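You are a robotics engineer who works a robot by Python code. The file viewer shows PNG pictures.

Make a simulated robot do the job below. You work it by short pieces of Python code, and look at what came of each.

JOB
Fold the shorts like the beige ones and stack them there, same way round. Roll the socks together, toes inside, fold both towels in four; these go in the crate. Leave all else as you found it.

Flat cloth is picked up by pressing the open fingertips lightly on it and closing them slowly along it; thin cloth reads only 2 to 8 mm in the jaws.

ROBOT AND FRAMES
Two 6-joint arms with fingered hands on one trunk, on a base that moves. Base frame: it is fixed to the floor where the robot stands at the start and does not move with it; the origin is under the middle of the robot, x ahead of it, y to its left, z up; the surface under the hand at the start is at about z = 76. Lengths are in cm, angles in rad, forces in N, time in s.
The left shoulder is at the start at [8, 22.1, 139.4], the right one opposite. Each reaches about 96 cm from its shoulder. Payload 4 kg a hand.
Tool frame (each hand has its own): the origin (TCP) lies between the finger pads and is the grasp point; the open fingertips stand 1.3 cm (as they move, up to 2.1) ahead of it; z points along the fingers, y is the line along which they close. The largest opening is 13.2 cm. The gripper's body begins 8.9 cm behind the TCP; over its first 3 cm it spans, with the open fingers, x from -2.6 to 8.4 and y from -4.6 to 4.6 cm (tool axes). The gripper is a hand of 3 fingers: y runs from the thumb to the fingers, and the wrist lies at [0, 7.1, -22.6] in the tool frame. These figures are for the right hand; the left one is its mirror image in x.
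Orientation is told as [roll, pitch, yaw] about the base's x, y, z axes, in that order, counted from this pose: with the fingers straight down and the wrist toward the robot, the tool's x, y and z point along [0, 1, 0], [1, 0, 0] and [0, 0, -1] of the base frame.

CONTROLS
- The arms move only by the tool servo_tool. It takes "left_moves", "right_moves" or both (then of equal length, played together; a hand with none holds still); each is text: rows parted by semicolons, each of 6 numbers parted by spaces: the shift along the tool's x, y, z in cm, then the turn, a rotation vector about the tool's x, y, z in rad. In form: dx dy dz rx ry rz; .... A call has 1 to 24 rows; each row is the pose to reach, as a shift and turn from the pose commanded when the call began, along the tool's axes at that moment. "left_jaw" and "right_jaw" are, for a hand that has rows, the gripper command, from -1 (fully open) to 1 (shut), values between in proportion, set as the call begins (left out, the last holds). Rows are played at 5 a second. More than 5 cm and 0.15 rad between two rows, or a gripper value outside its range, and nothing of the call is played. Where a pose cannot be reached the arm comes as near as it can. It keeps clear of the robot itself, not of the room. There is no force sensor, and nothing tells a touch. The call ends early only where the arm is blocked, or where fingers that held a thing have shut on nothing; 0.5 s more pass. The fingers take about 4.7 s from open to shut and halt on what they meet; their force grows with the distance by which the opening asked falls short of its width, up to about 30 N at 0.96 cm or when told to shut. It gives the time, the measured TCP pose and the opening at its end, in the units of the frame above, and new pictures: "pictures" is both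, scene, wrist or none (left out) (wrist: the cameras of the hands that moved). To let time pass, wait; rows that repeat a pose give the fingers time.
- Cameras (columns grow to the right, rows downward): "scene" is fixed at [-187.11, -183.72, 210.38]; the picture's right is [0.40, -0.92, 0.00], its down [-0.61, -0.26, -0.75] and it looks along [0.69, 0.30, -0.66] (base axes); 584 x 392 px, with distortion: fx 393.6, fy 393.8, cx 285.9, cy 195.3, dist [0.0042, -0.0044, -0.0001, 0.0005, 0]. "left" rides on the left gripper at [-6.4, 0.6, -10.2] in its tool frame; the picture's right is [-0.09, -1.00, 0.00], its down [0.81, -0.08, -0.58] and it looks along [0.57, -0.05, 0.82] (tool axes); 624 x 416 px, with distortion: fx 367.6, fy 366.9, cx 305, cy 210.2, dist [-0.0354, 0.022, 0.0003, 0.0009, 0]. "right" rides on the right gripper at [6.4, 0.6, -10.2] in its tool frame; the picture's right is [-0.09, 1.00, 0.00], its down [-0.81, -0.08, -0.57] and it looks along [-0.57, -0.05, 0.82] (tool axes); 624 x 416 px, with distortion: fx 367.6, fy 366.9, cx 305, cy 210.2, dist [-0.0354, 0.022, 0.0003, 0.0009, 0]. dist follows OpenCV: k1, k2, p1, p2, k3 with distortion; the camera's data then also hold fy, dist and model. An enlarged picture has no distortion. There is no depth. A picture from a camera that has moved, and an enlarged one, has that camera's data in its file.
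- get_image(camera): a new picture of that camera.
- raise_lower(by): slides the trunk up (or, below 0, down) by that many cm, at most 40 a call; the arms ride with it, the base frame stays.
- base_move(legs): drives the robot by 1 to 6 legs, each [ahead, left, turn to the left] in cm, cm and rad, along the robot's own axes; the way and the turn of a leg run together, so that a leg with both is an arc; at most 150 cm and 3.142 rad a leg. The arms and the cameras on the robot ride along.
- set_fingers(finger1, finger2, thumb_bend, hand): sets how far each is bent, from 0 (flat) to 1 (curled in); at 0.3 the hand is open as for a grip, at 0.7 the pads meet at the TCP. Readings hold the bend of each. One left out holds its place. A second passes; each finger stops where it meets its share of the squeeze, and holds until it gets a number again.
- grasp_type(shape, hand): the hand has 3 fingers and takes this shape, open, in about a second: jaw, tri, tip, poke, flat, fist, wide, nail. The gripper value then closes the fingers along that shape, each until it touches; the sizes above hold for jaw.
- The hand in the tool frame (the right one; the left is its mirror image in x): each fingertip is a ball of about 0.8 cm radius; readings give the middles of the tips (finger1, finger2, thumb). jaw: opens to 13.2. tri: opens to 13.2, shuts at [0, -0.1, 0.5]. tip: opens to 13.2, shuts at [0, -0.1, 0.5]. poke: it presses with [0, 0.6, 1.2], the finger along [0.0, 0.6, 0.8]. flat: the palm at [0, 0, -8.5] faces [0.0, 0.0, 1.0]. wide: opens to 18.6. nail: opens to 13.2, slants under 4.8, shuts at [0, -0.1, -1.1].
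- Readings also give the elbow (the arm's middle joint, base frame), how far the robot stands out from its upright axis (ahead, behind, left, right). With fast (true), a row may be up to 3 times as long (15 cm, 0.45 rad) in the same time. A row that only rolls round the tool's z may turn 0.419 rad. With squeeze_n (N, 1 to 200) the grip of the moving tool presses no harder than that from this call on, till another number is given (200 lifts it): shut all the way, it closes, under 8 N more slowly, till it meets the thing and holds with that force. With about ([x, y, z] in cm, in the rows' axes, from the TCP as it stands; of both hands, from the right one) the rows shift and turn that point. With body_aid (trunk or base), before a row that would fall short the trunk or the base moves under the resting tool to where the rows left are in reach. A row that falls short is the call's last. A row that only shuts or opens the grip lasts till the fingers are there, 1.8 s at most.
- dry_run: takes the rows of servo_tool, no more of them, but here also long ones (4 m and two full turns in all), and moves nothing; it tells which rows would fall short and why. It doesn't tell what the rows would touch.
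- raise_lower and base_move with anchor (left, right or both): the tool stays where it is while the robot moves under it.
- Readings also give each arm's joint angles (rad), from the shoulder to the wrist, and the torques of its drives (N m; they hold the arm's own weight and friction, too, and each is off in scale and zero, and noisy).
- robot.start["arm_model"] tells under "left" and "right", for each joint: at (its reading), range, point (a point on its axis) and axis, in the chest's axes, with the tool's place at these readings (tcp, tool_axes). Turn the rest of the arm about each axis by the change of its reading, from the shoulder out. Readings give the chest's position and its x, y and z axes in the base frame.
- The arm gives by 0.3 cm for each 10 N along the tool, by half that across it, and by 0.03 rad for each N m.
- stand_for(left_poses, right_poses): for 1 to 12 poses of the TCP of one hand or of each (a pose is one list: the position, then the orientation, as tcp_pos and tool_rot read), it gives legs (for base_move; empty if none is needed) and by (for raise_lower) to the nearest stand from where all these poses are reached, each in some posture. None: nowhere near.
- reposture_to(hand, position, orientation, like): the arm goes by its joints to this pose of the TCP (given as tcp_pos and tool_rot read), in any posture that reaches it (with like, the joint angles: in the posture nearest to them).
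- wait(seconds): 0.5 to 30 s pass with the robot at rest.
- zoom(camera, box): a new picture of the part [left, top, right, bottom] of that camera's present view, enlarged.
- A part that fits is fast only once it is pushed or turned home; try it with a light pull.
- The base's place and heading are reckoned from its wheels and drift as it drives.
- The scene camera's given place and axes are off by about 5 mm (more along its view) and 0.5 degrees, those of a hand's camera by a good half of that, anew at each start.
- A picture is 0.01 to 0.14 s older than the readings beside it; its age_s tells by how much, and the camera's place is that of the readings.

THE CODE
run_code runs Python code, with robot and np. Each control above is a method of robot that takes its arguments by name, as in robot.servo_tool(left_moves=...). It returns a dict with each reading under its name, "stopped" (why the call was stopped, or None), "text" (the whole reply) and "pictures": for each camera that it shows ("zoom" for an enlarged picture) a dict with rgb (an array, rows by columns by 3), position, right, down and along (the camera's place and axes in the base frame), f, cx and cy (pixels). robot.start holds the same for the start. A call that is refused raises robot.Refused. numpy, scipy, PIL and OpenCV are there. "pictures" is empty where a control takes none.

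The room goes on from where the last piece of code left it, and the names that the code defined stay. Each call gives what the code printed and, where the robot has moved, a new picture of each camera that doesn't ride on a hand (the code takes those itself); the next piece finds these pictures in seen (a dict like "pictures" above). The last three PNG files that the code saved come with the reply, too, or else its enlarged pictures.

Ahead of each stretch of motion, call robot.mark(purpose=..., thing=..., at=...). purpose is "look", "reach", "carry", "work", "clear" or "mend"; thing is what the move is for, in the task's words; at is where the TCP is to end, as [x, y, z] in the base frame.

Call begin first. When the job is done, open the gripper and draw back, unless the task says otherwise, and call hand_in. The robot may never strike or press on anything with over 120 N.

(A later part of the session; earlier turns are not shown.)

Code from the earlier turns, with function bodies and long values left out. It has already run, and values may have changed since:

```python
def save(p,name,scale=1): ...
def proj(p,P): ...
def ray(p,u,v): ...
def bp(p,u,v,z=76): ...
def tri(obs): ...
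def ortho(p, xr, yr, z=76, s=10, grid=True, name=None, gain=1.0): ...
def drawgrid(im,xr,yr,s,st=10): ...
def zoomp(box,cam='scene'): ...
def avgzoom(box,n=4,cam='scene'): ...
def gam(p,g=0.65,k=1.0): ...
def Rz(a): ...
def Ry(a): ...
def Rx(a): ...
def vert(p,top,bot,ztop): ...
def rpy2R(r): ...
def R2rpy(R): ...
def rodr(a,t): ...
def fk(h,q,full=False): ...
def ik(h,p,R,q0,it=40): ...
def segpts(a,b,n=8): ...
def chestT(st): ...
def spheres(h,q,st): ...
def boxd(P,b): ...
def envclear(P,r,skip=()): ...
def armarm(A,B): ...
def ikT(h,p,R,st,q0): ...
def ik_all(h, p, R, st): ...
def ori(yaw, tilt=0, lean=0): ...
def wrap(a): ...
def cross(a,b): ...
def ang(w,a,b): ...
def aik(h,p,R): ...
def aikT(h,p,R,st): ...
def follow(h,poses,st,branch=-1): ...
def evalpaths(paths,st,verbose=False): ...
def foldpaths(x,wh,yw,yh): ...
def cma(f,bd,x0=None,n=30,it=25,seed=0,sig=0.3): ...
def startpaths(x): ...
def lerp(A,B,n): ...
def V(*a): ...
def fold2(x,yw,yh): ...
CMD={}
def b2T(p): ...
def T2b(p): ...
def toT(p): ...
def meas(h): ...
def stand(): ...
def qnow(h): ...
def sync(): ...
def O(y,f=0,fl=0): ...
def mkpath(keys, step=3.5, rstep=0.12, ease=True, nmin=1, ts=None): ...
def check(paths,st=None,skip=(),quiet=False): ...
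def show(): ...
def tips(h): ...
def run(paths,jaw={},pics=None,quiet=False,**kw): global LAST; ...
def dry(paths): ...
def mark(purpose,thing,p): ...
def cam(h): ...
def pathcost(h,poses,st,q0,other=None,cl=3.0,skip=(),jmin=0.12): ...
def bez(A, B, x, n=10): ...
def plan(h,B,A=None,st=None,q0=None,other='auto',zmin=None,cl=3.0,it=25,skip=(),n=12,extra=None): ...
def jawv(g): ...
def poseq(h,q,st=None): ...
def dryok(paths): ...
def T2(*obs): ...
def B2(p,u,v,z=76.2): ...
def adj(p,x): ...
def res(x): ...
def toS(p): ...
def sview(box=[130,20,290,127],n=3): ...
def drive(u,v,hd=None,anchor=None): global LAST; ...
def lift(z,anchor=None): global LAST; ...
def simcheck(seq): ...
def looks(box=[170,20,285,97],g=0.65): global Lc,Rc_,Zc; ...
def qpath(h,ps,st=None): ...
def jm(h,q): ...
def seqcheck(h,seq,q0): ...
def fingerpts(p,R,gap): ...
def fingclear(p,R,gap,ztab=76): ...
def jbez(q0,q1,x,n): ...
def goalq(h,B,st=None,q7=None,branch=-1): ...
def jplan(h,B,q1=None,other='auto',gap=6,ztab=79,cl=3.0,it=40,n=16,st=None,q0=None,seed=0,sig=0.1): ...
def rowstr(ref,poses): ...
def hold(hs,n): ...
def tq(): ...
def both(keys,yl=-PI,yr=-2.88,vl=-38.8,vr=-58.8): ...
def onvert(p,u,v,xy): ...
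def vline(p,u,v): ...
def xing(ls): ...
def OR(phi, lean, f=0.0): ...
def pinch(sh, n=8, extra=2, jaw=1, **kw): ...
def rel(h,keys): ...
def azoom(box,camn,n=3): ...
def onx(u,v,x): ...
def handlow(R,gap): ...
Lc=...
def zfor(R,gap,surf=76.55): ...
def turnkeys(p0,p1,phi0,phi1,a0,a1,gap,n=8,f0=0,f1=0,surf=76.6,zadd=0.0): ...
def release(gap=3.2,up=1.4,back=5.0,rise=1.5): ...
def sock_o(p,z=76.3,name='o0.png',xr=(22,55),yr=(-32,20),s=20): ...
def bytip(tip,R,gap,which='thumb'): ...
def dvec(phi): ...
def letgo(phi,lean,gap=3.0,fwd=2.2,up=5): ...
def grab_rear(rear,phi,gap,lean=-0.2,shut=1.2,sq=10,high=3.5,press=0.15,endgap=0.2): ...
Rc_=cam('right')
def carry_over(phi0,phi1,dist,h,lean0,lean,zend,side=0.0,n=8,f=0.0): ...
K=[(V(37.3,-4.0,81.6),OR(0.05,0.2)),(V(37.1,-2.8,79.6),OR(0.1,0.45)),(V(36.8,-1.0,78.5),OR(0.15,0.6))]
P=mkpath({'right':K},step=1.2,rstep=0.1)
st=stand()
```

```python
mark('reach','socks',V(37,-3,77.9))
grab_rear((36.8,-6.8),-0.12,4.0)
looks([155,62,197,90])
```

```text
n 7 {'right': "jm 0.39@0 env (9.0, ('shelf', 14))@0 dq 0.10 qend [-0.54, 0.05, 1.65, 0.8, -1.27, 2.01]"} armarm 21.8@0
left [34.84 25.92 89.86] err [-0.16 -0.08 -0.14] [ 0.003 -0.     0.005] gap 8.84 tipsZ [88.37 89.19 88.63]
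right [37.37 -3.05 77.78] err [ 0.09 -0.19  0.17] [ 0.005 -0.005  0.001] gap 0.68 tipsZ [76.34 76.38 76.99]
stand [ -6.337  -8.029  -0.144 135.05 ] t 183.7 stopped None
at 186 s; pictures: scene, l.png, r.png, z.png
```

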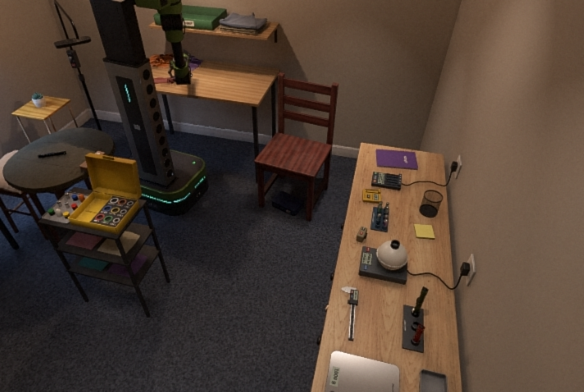

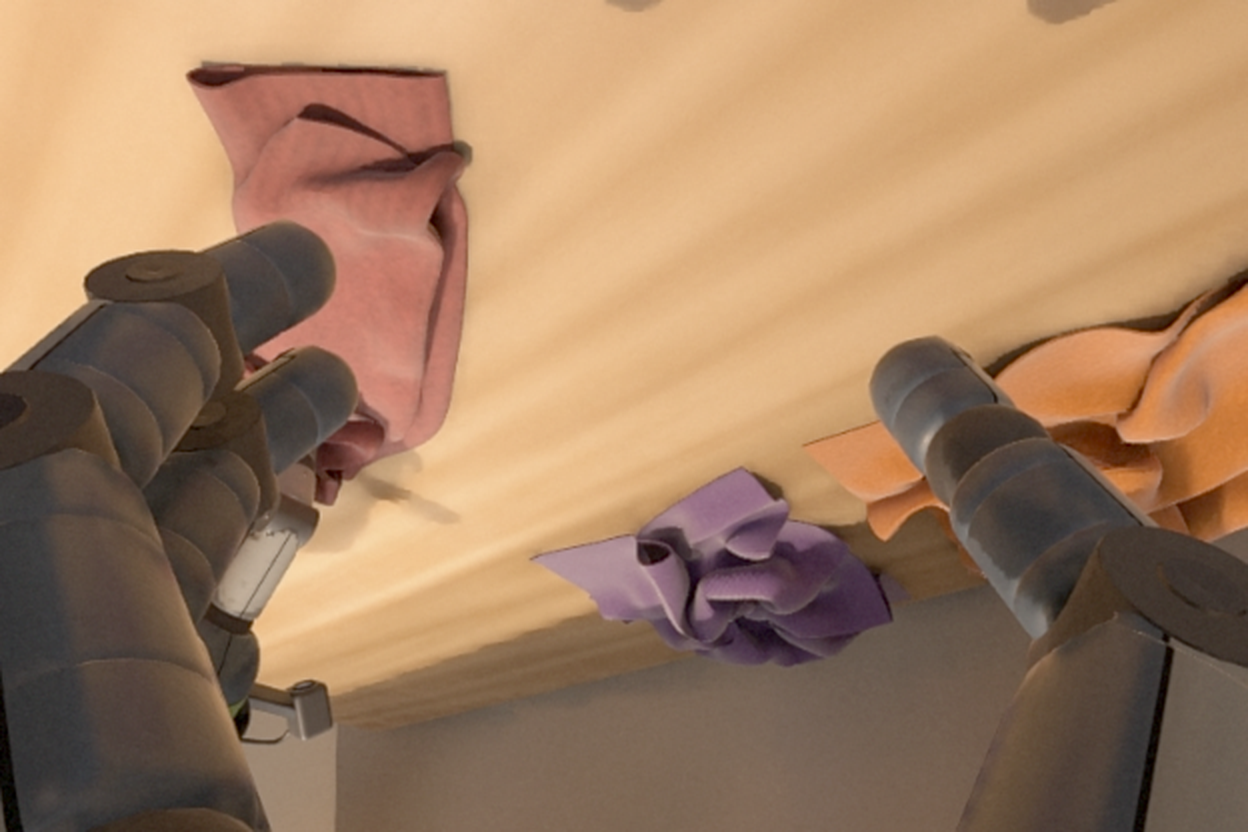

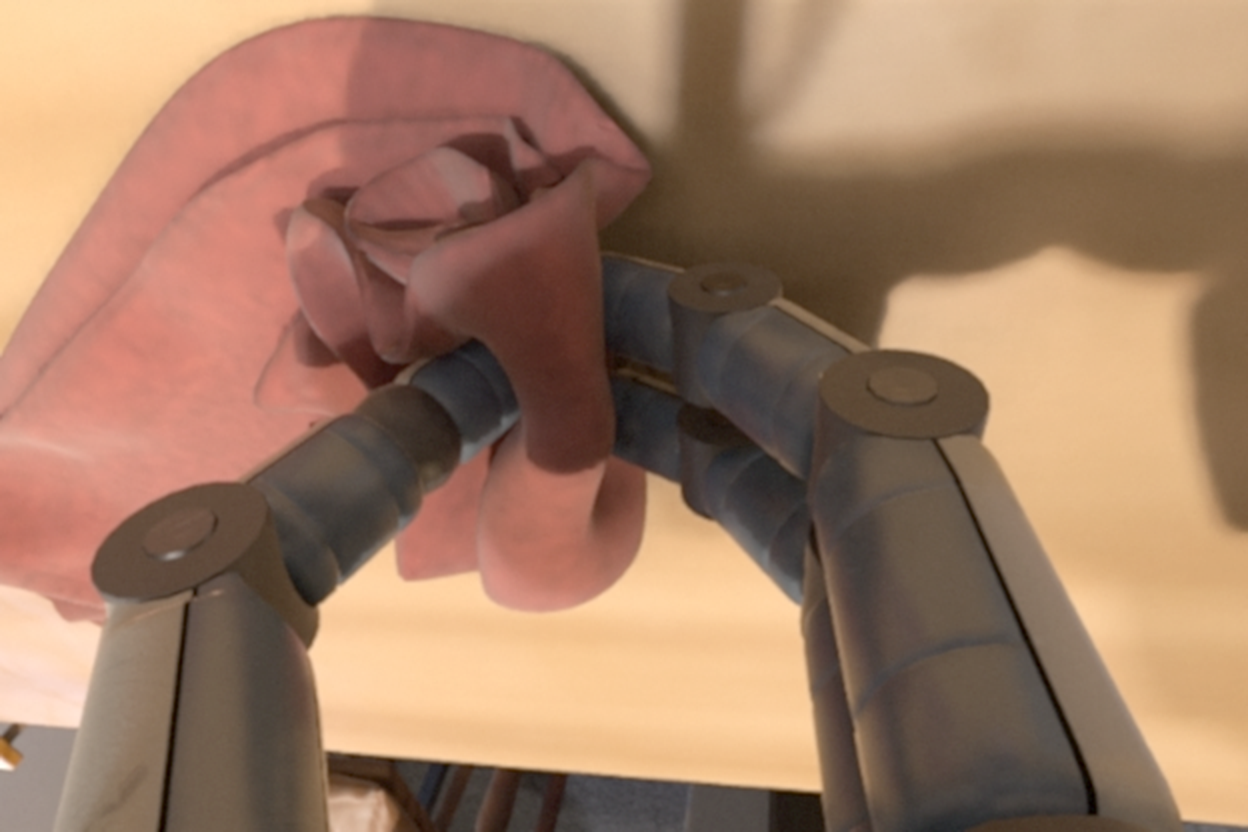

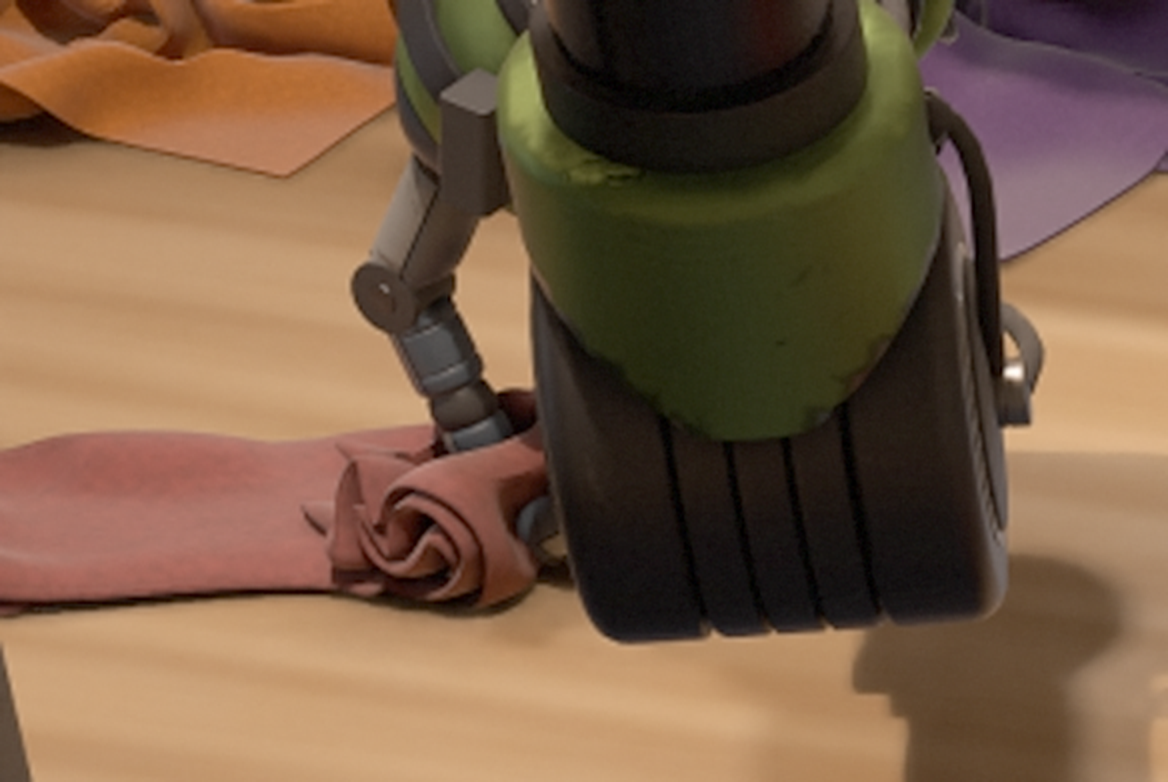

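```python
K=[(V(37.6,-5.5,79.2),OR(-0.05,-0.15)),(V(38.2,-9.5,81.6),OR(0.05,-0.05)),(V(38.3,-10.8,83.8),OR(0.15,0.15))]
P=mkpath({'right':K},step=1.5,rstep=0.1); check(P)
if dryok(P):
    mark('work','socks',K[-1][0]); run(P)
looks([160,62,202,90])
```

```text
n 9 {'right': "jm 0.26@8 env (7.7, ('shelf', 14))@8 dq 0.07 qend [-0.54, 0.17, 1.75, 0.54, -1.75, 1.96]"} armarm 23.8@8
left [34.87 25.96 89.85] err [-0.13 -0.04 -0.15] [ 0.003 -0.     0.005] gap 8.84 tipsZ [88.36 89.18 88.62]
right [ 38.29 -10.91  83.66] err [-0.01 -0.11 -0.14] [-0.     0.002 -0.002] gap 0.55 tipsZ [82.45 82.43 82.24]
stand [ -6.237  -7.973  -0.144 135.05 ] t 188.3 stopped None
at 188 s; pictures: scene, l.png, r.png, z.png
```

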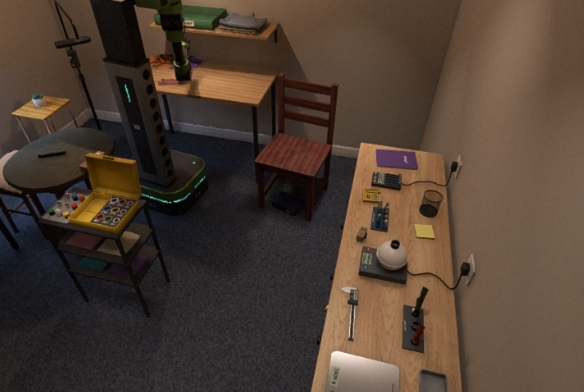

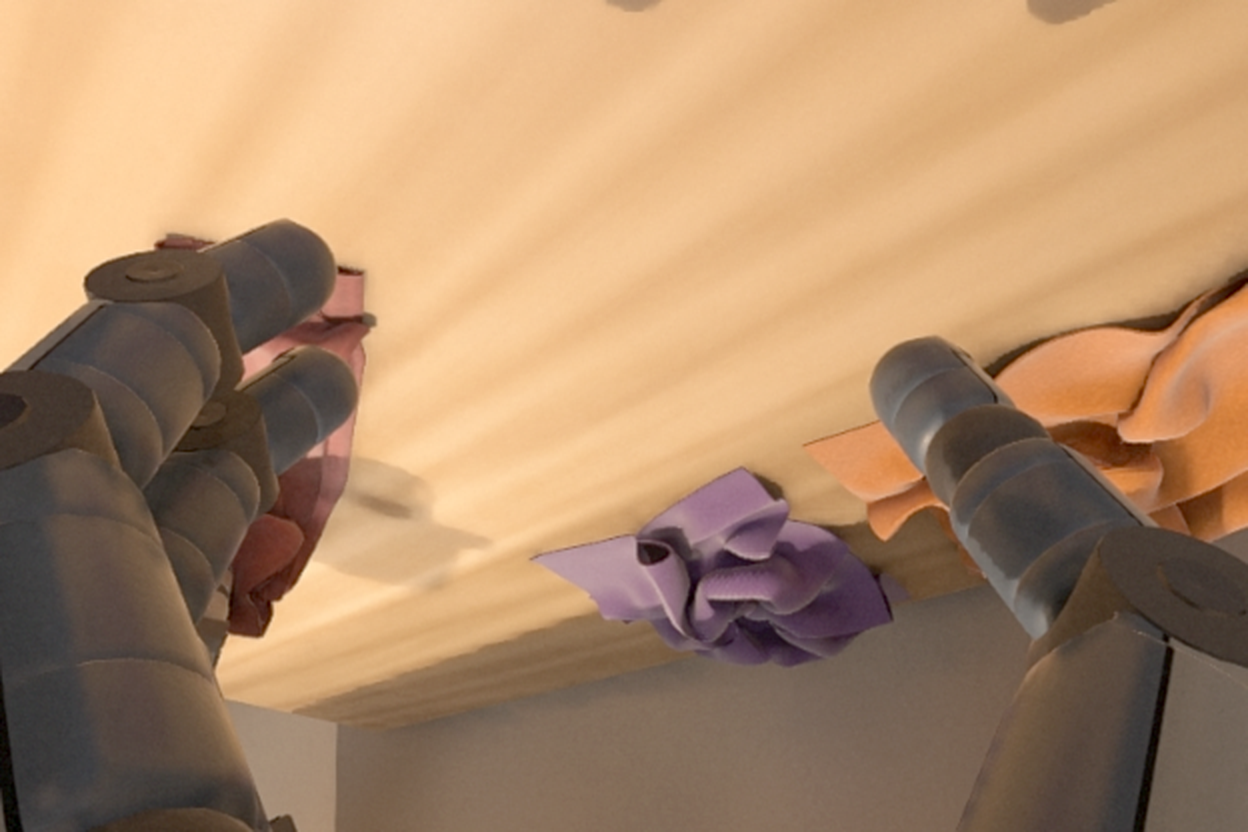

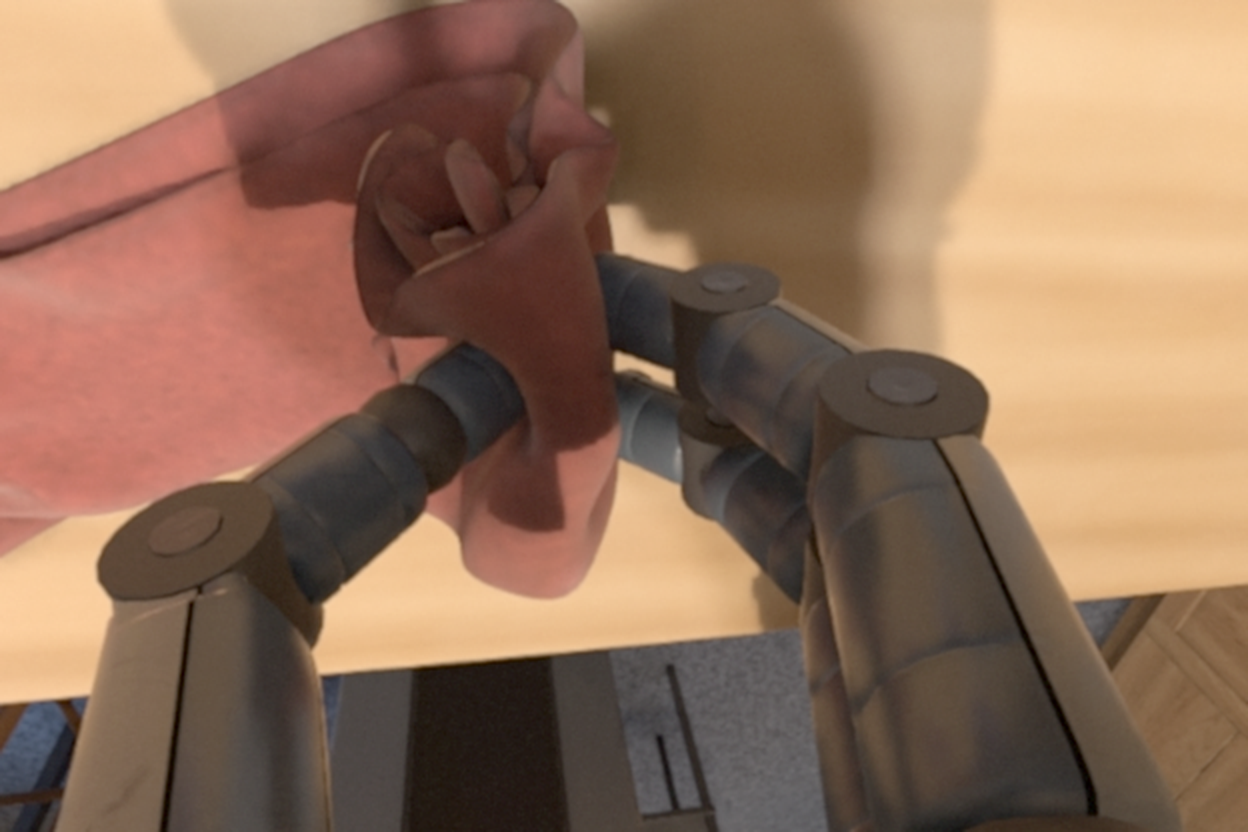

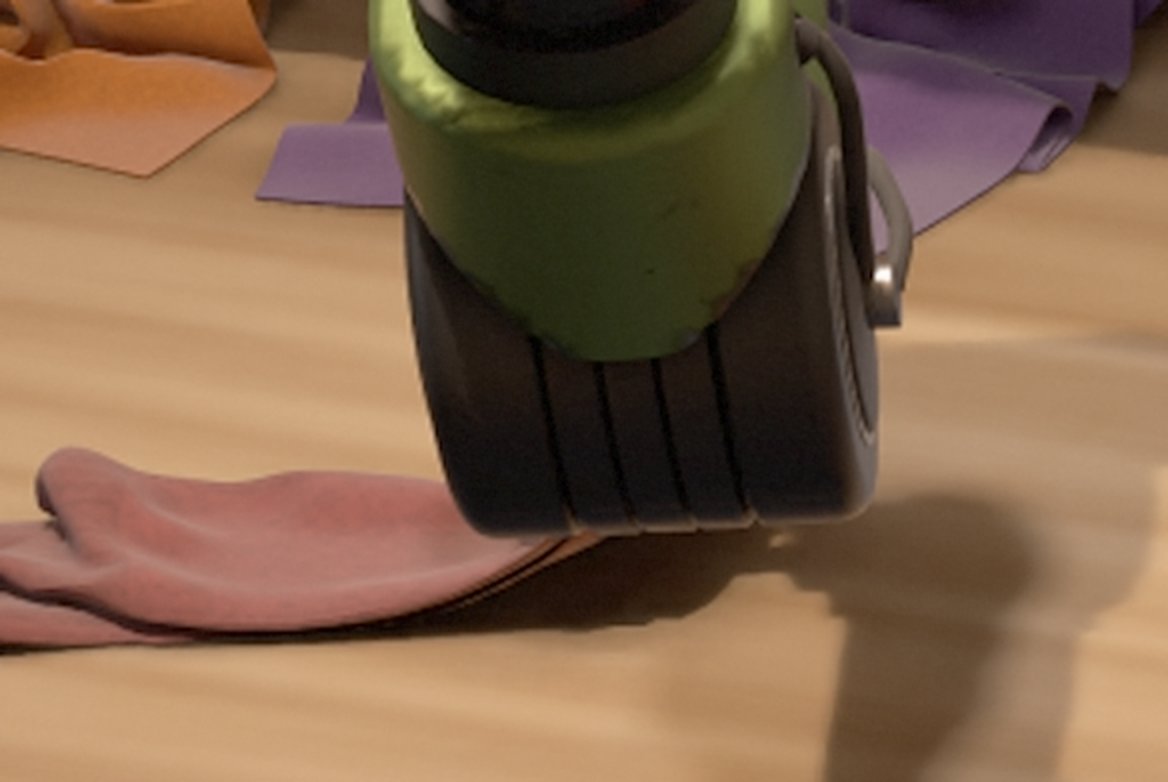

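```python
sock_o(Rc_,76.4,'o0.png'); sock_o(Lc,76.4,'o1.png')
print(B2(Lc,365,270,76.4),B2(Lc,155,240,76.4))
```

```text
[34.7 10.9 76.4] [28.   6.3 76.4]
at 188 s; pictures: o0.png, o1.png
```

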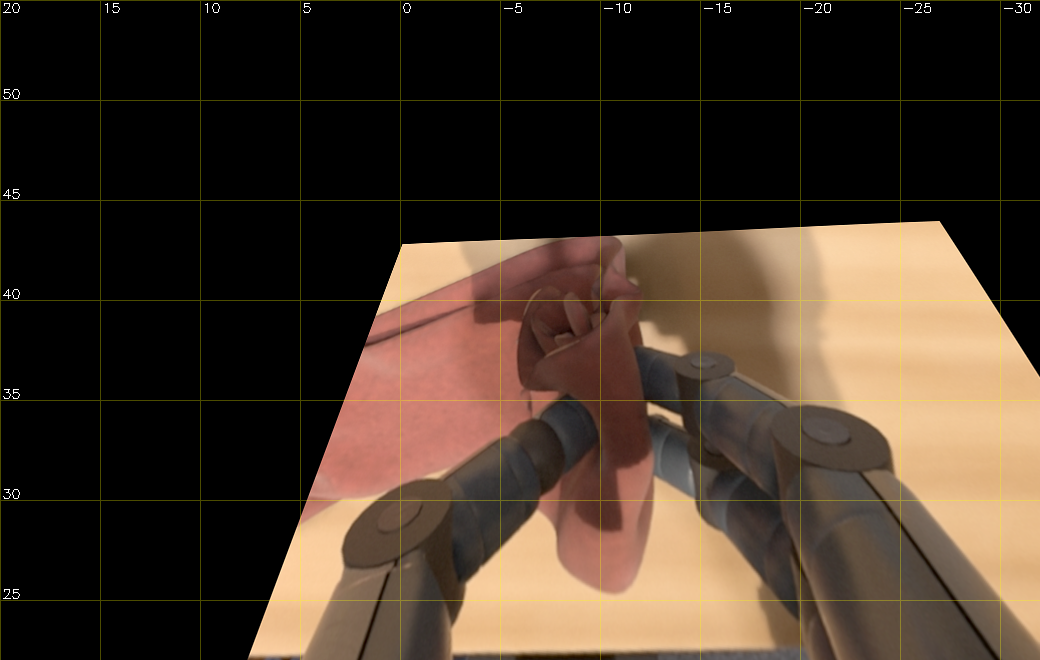

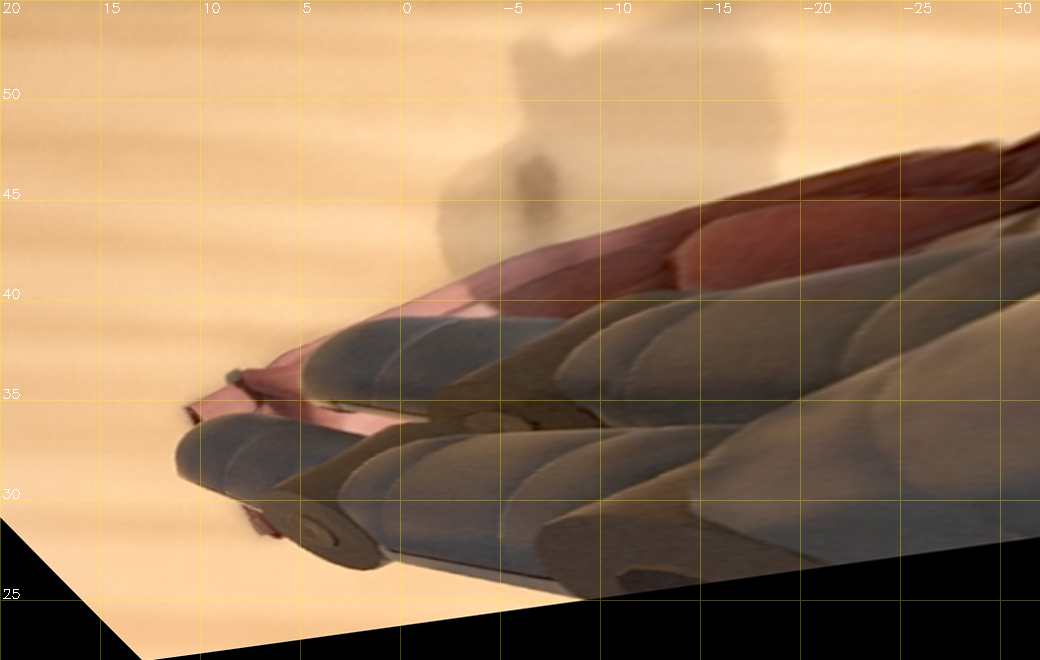

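```python
K=[(V(38.0,-8.3,83.5),OR(0.27,0.35,0.05)),(V(37.1,-5.2,82.2),OR(0.37,0.6,0.08)),(V(36.2,-2.9,80.4),OR(0.42,0.8,0.08)),(V(35.7,-1.8,79.4),OR(0.42,0.9,0.08))]
P=mkpath({'right':K},step=1.4,rstep=0.09); check(P)
print(zfor(K[-1][1],0.6,76.5))
if dryok(P):
    mark('work','socks',K[-1][0]); run(P)
looks([155,62,197,90])
```

```text
n 10 {'right': "jm 0.24@2 env (6.8, ('table', 18))@9 dq 0.09 qend [-1.08, 0.34, 1.28, -0.2, -1.66, 2.01]"} armarm 9.9@9
78.44048944525234
left [34.87 26.   89.83] err [-0.13 -0.   -0.17] [ 0.001 -0.001  0.004] gap 8.84 tipsZ [88.34 89.17 88.6 ]
right [35.64 -1.88 79.27] err [-0.06 -0.08 -0.13] [-0.002  0.001 -0.004] gap 0.52 tipsZ [78.5  78.45 76.88]
stand [ -6.263  -7.879  -0.144 135.05 ] t 190.8 stopped None
at 194 s; pictures: scene, l.png, r.png, z.png
```

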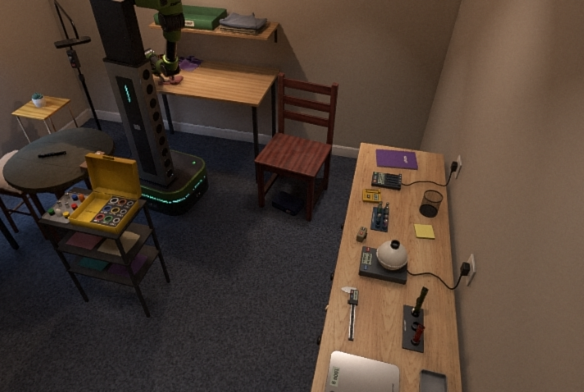

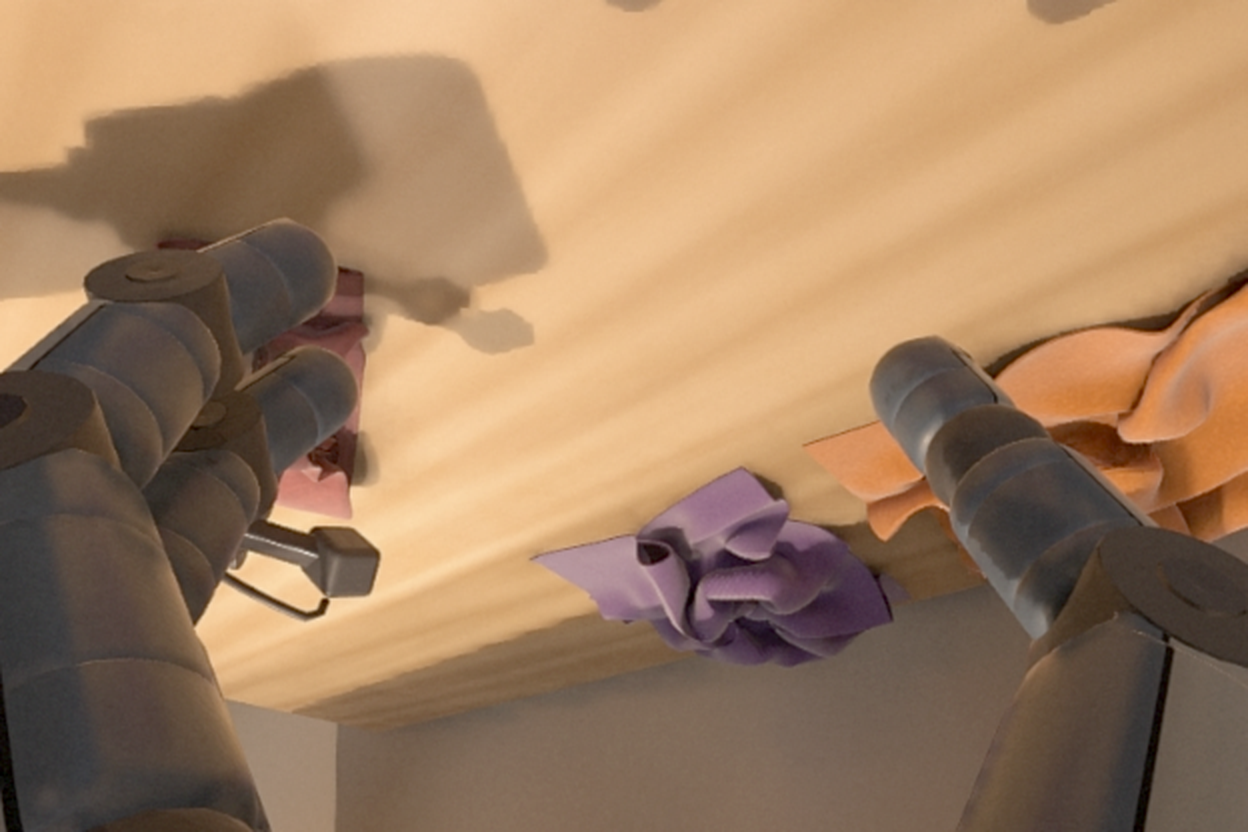

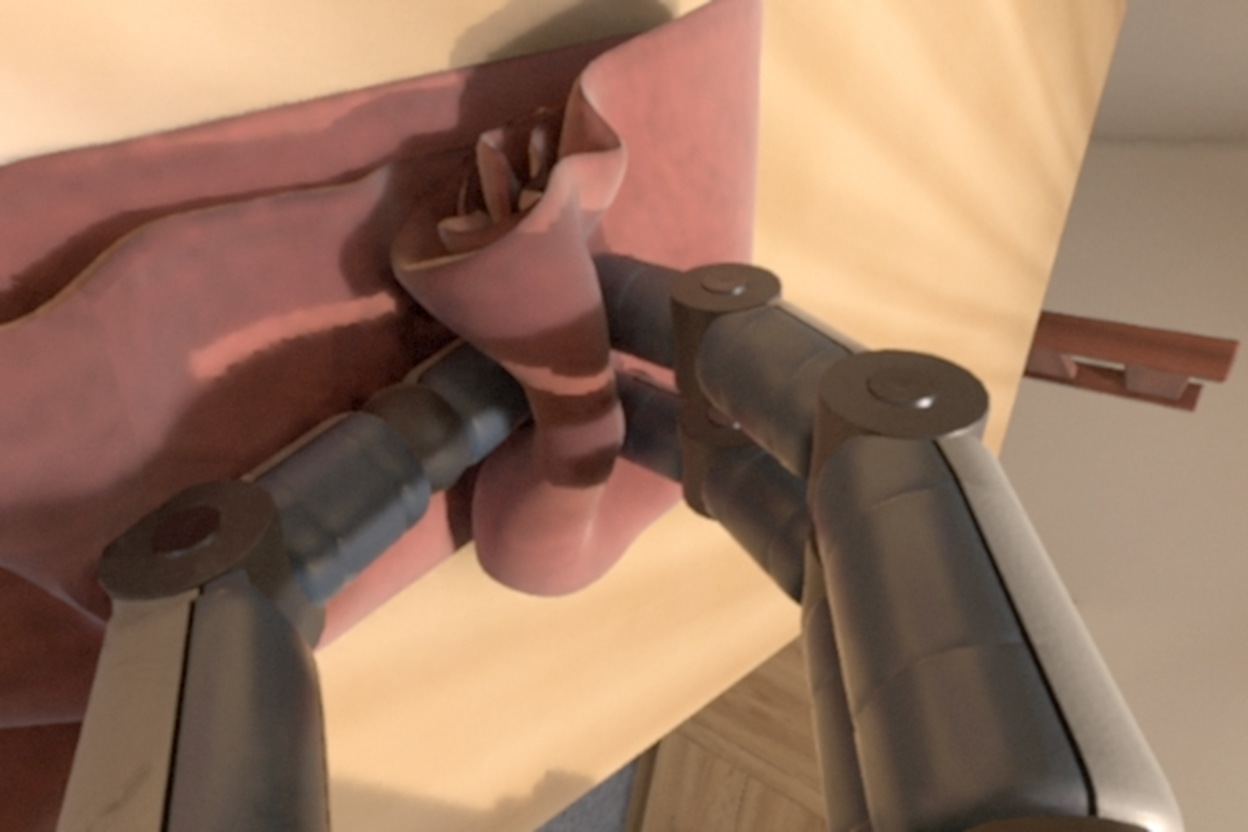

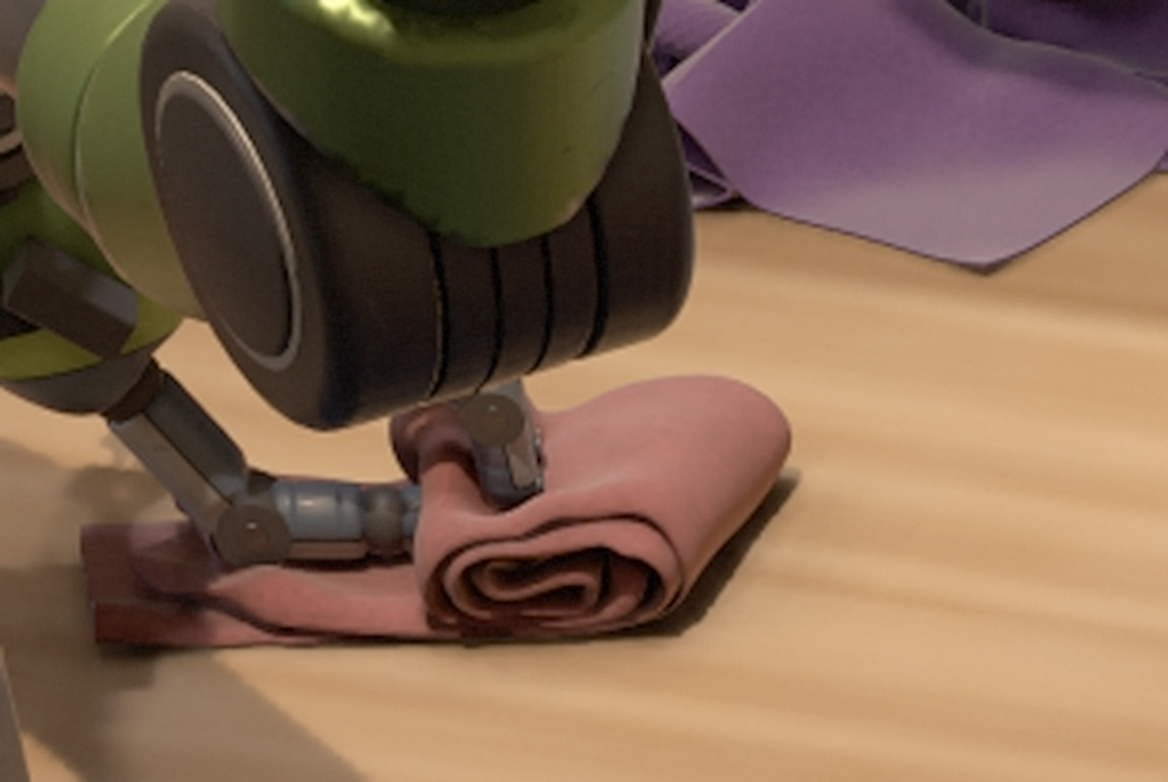

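```python
mark('clear','socks',V(36,-3,86))
letgo(0.42,0.9,gap=2.6,fwd=2.0,up=5)
looks([155,62,197,90])
sock_o(Rc_,77,'o0.png')
```

```text
left [34.88 25.97 89.84] err [-0.12 -0.03 -0.16] [ 0.003 -0.     0.004] gap 8.84 tipsZ [88.35 89.17 88.61]
right [36.07 -2.87 85.77] err [-0.04 -0.15 -0.13] [0.001 0.003 0.003] gap 2.63 tipsZ [84.7  84.65 84.34]
stand [ -6.227  -7.975  -0.144 135.05 ] t 197.3 stopped None
at 197 s; pictures: scene, r.png, z.png, o0.png
```

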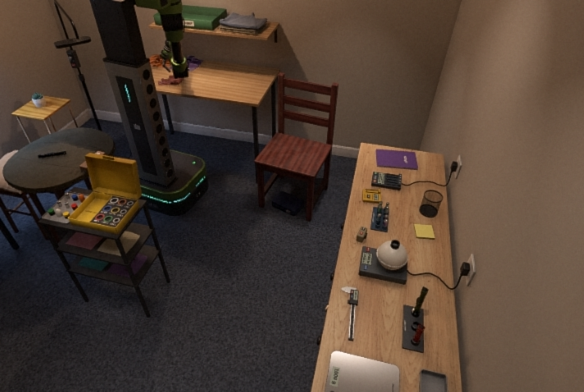

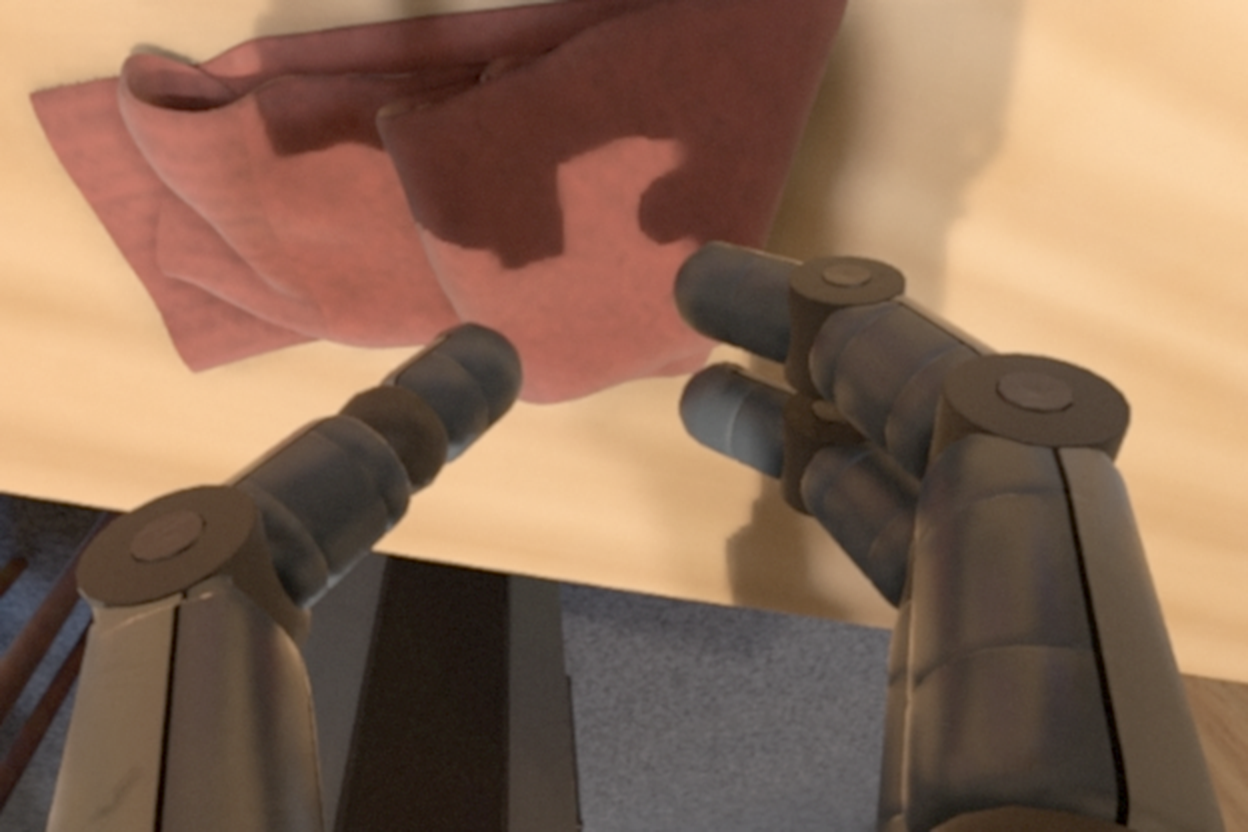

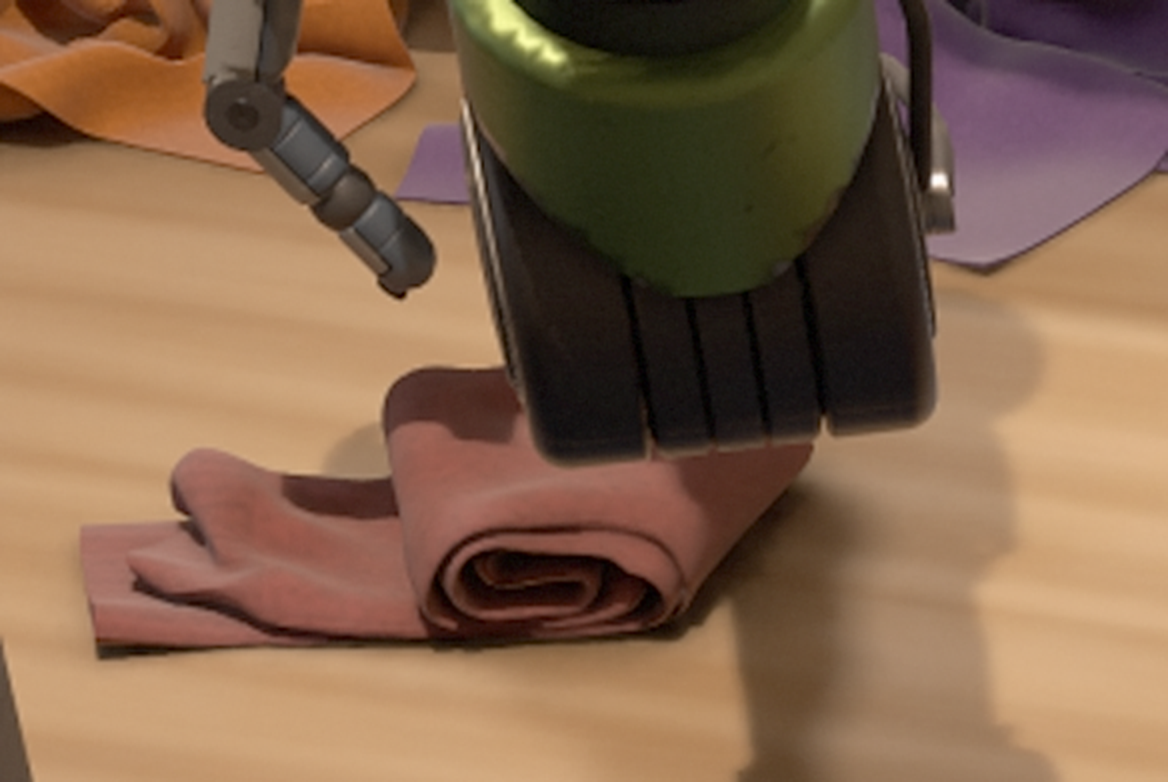

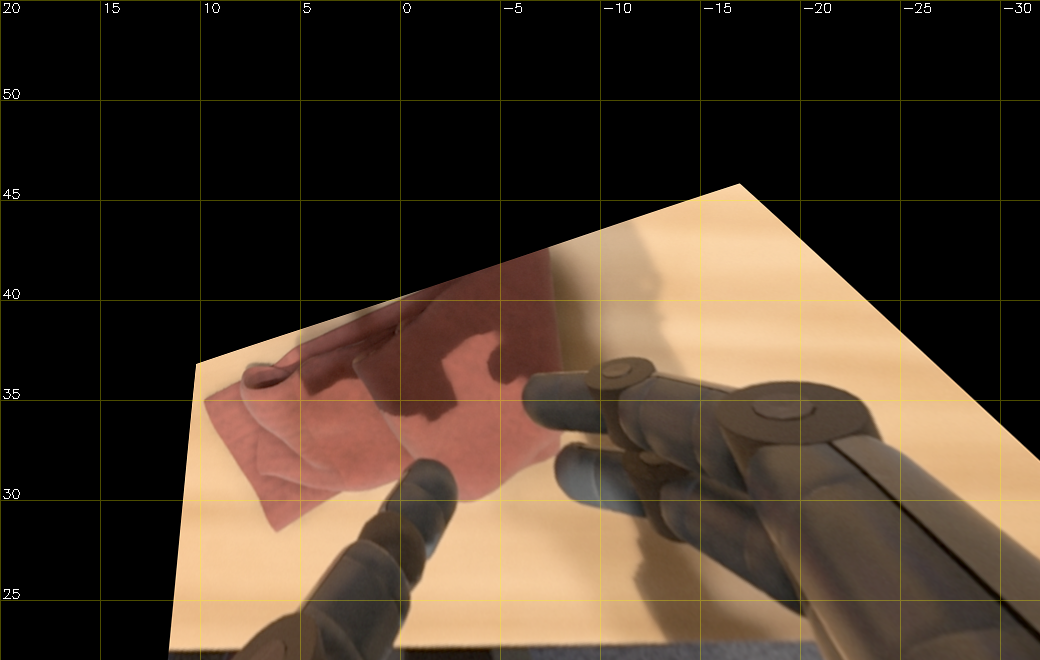

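```python
mark('reach','socks',V(36.8,-4.5,77.9))
if grab_rear((37.6,-8.9),0.2,4.6,high=4.5):
    p=CMD['right'][0]
    K=[(p+V(0.3,-1.0,1.6),OR(0.25,-0.15)),(p+V(0.7,-2.6,4.0),OR(0.3,-0.05)),(p+V(0.7,-2.8,6.2),OR(0.35,0.15))]
    P=mkpath({'right':K},step=1.5,rstep=0.1); check(P)
looks([160,62,202,90])
```

```text
n 7 {'right': "jm 0.22@0 env (7.6, ('shelf', 14))@1 dq 0.09 qend [-0.47, 0.12, 1.56, 0.89, -1.55, 1.74]"} armarm 22.3@0
left [34.84 25.91 89.87] err [-0.16 -0.09 -0.13] [ 0.003 -0.     0.004] gap 8.84 tipsZ [88.38 89.2  88.64]
right [36.77 -4.6  77.97] err [ 0.08 -0.17  0.36] [ 0.009 -0.001  0.002] gap 1.38 tipsZ [76.59 76.5  77.39]
stand [ -6.33   -8.051  -0.144 135.06 ] t 201.5 stopped None
n 6 {'right': "jm 0.21@5 env (7.7, ('shelf', 14))@3 dq 0.09 qend [-0.62, 0.21, 1.7, 0.56, -1.8, 1.86]"} armarm 22.7@5
at 203 s; pictures: scene, l.png, r.png, z.png
```

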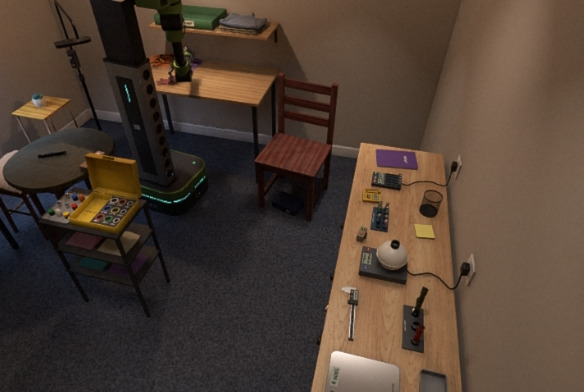

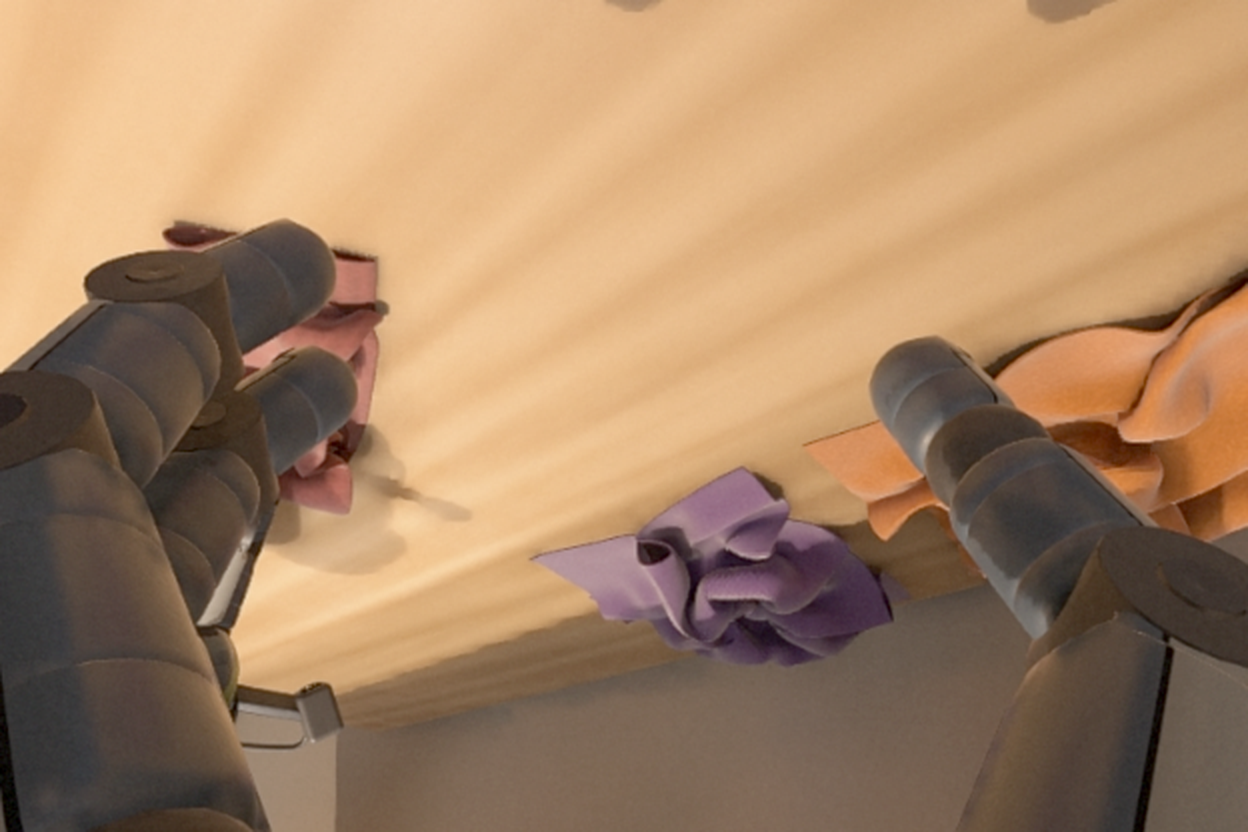

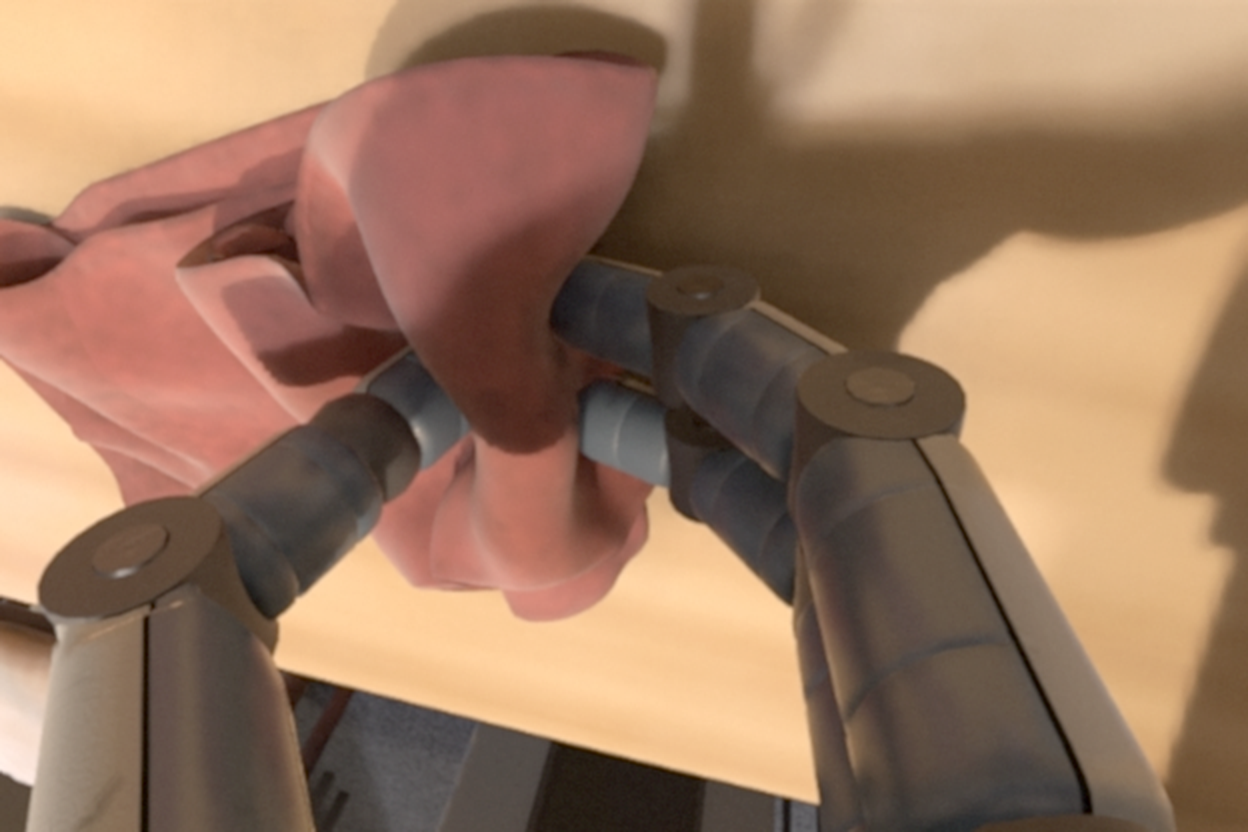

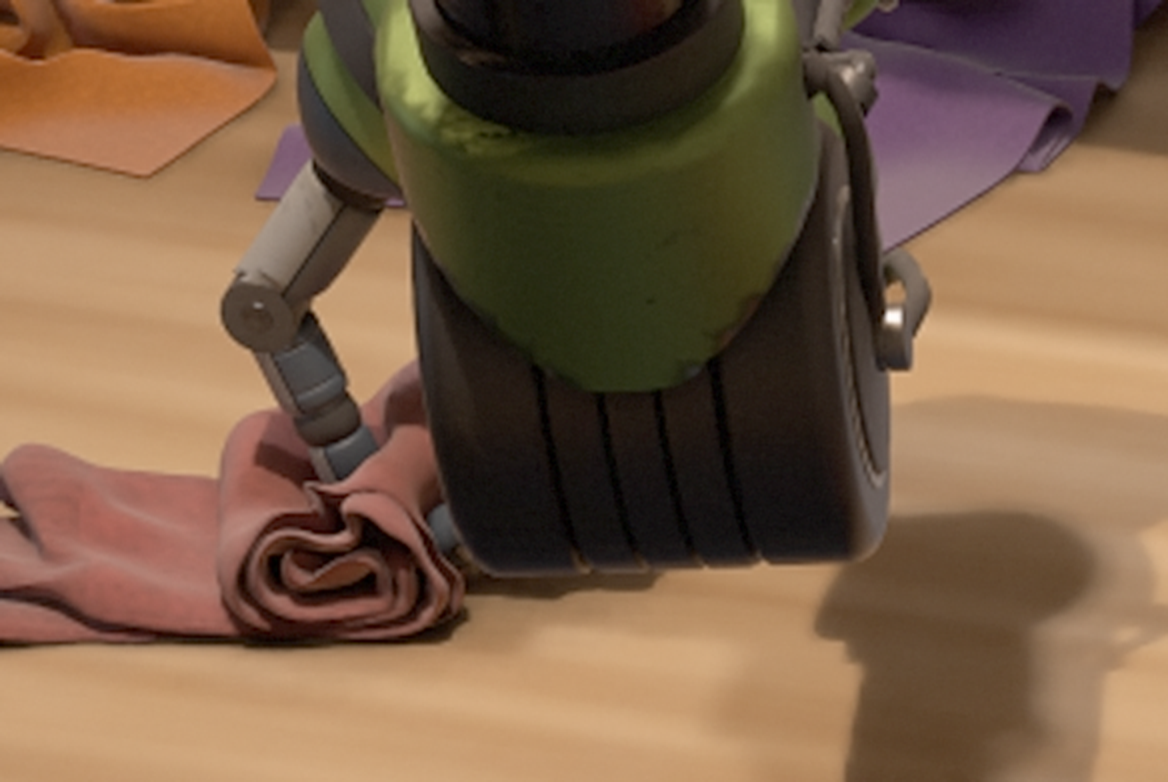

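```python
p=CMD['right'][0]; print(p)
K=[(p+V(0.5,-1.4,1.5),OR(0.25,-0.15)),(p+V(1.2,-3.4,3.8),OR(0.3,-0.05,0.03)),(p+V(1.1,-3.4,6.0),OR(0.35,0.15,0.06)),
   (p+V(0.3,-1.2,6.3),OR(0.4,0.35,0.1)),(p+V(-1.0,1.8,5.2),OR(0.45,0.6,0.1)),(p+V(-2.0,4.0,3.5),OR(0.48,0.8,0.1)),(p+V(-2.6,5.2,2.3),OR(0.48,0.9,0.1))]
P=mkpath({'right':K},step=1.5,rstep=0.1); check(P)
if dryok(P):
    mark('work','socks',K[-1][0]); run(P)
looks([152,62,194,90])
```

```text
[36.695 -4.435 77.608]
n 14 {'right': "jm 0.24@6 env (7.3, ('table', 18))@13 dq 0.12 qend [-1.14, 0.34, 1.29, -0.21, -1.66, 2.0]"} armarm 7.7@13
left [34.87 25.96 89.85] err [-0.13 -0.04 -0.15] [ 0.003 -0.     0.004] gap 8.84 tipsZ [88.36 89.18 88.62]
right [34.04  0.67 79.82] err [-0.06 -0.1  -0.09] [ 0.003  0.001 -0.001] gap 1.12 tipsZ [78.76 78.75 77.01]
stand [ -6.29   -7.925  -0.144 135.05 ] t 206.4 stopped None
at 207 s; pictures: scene, l.png, r.png, z.png
```

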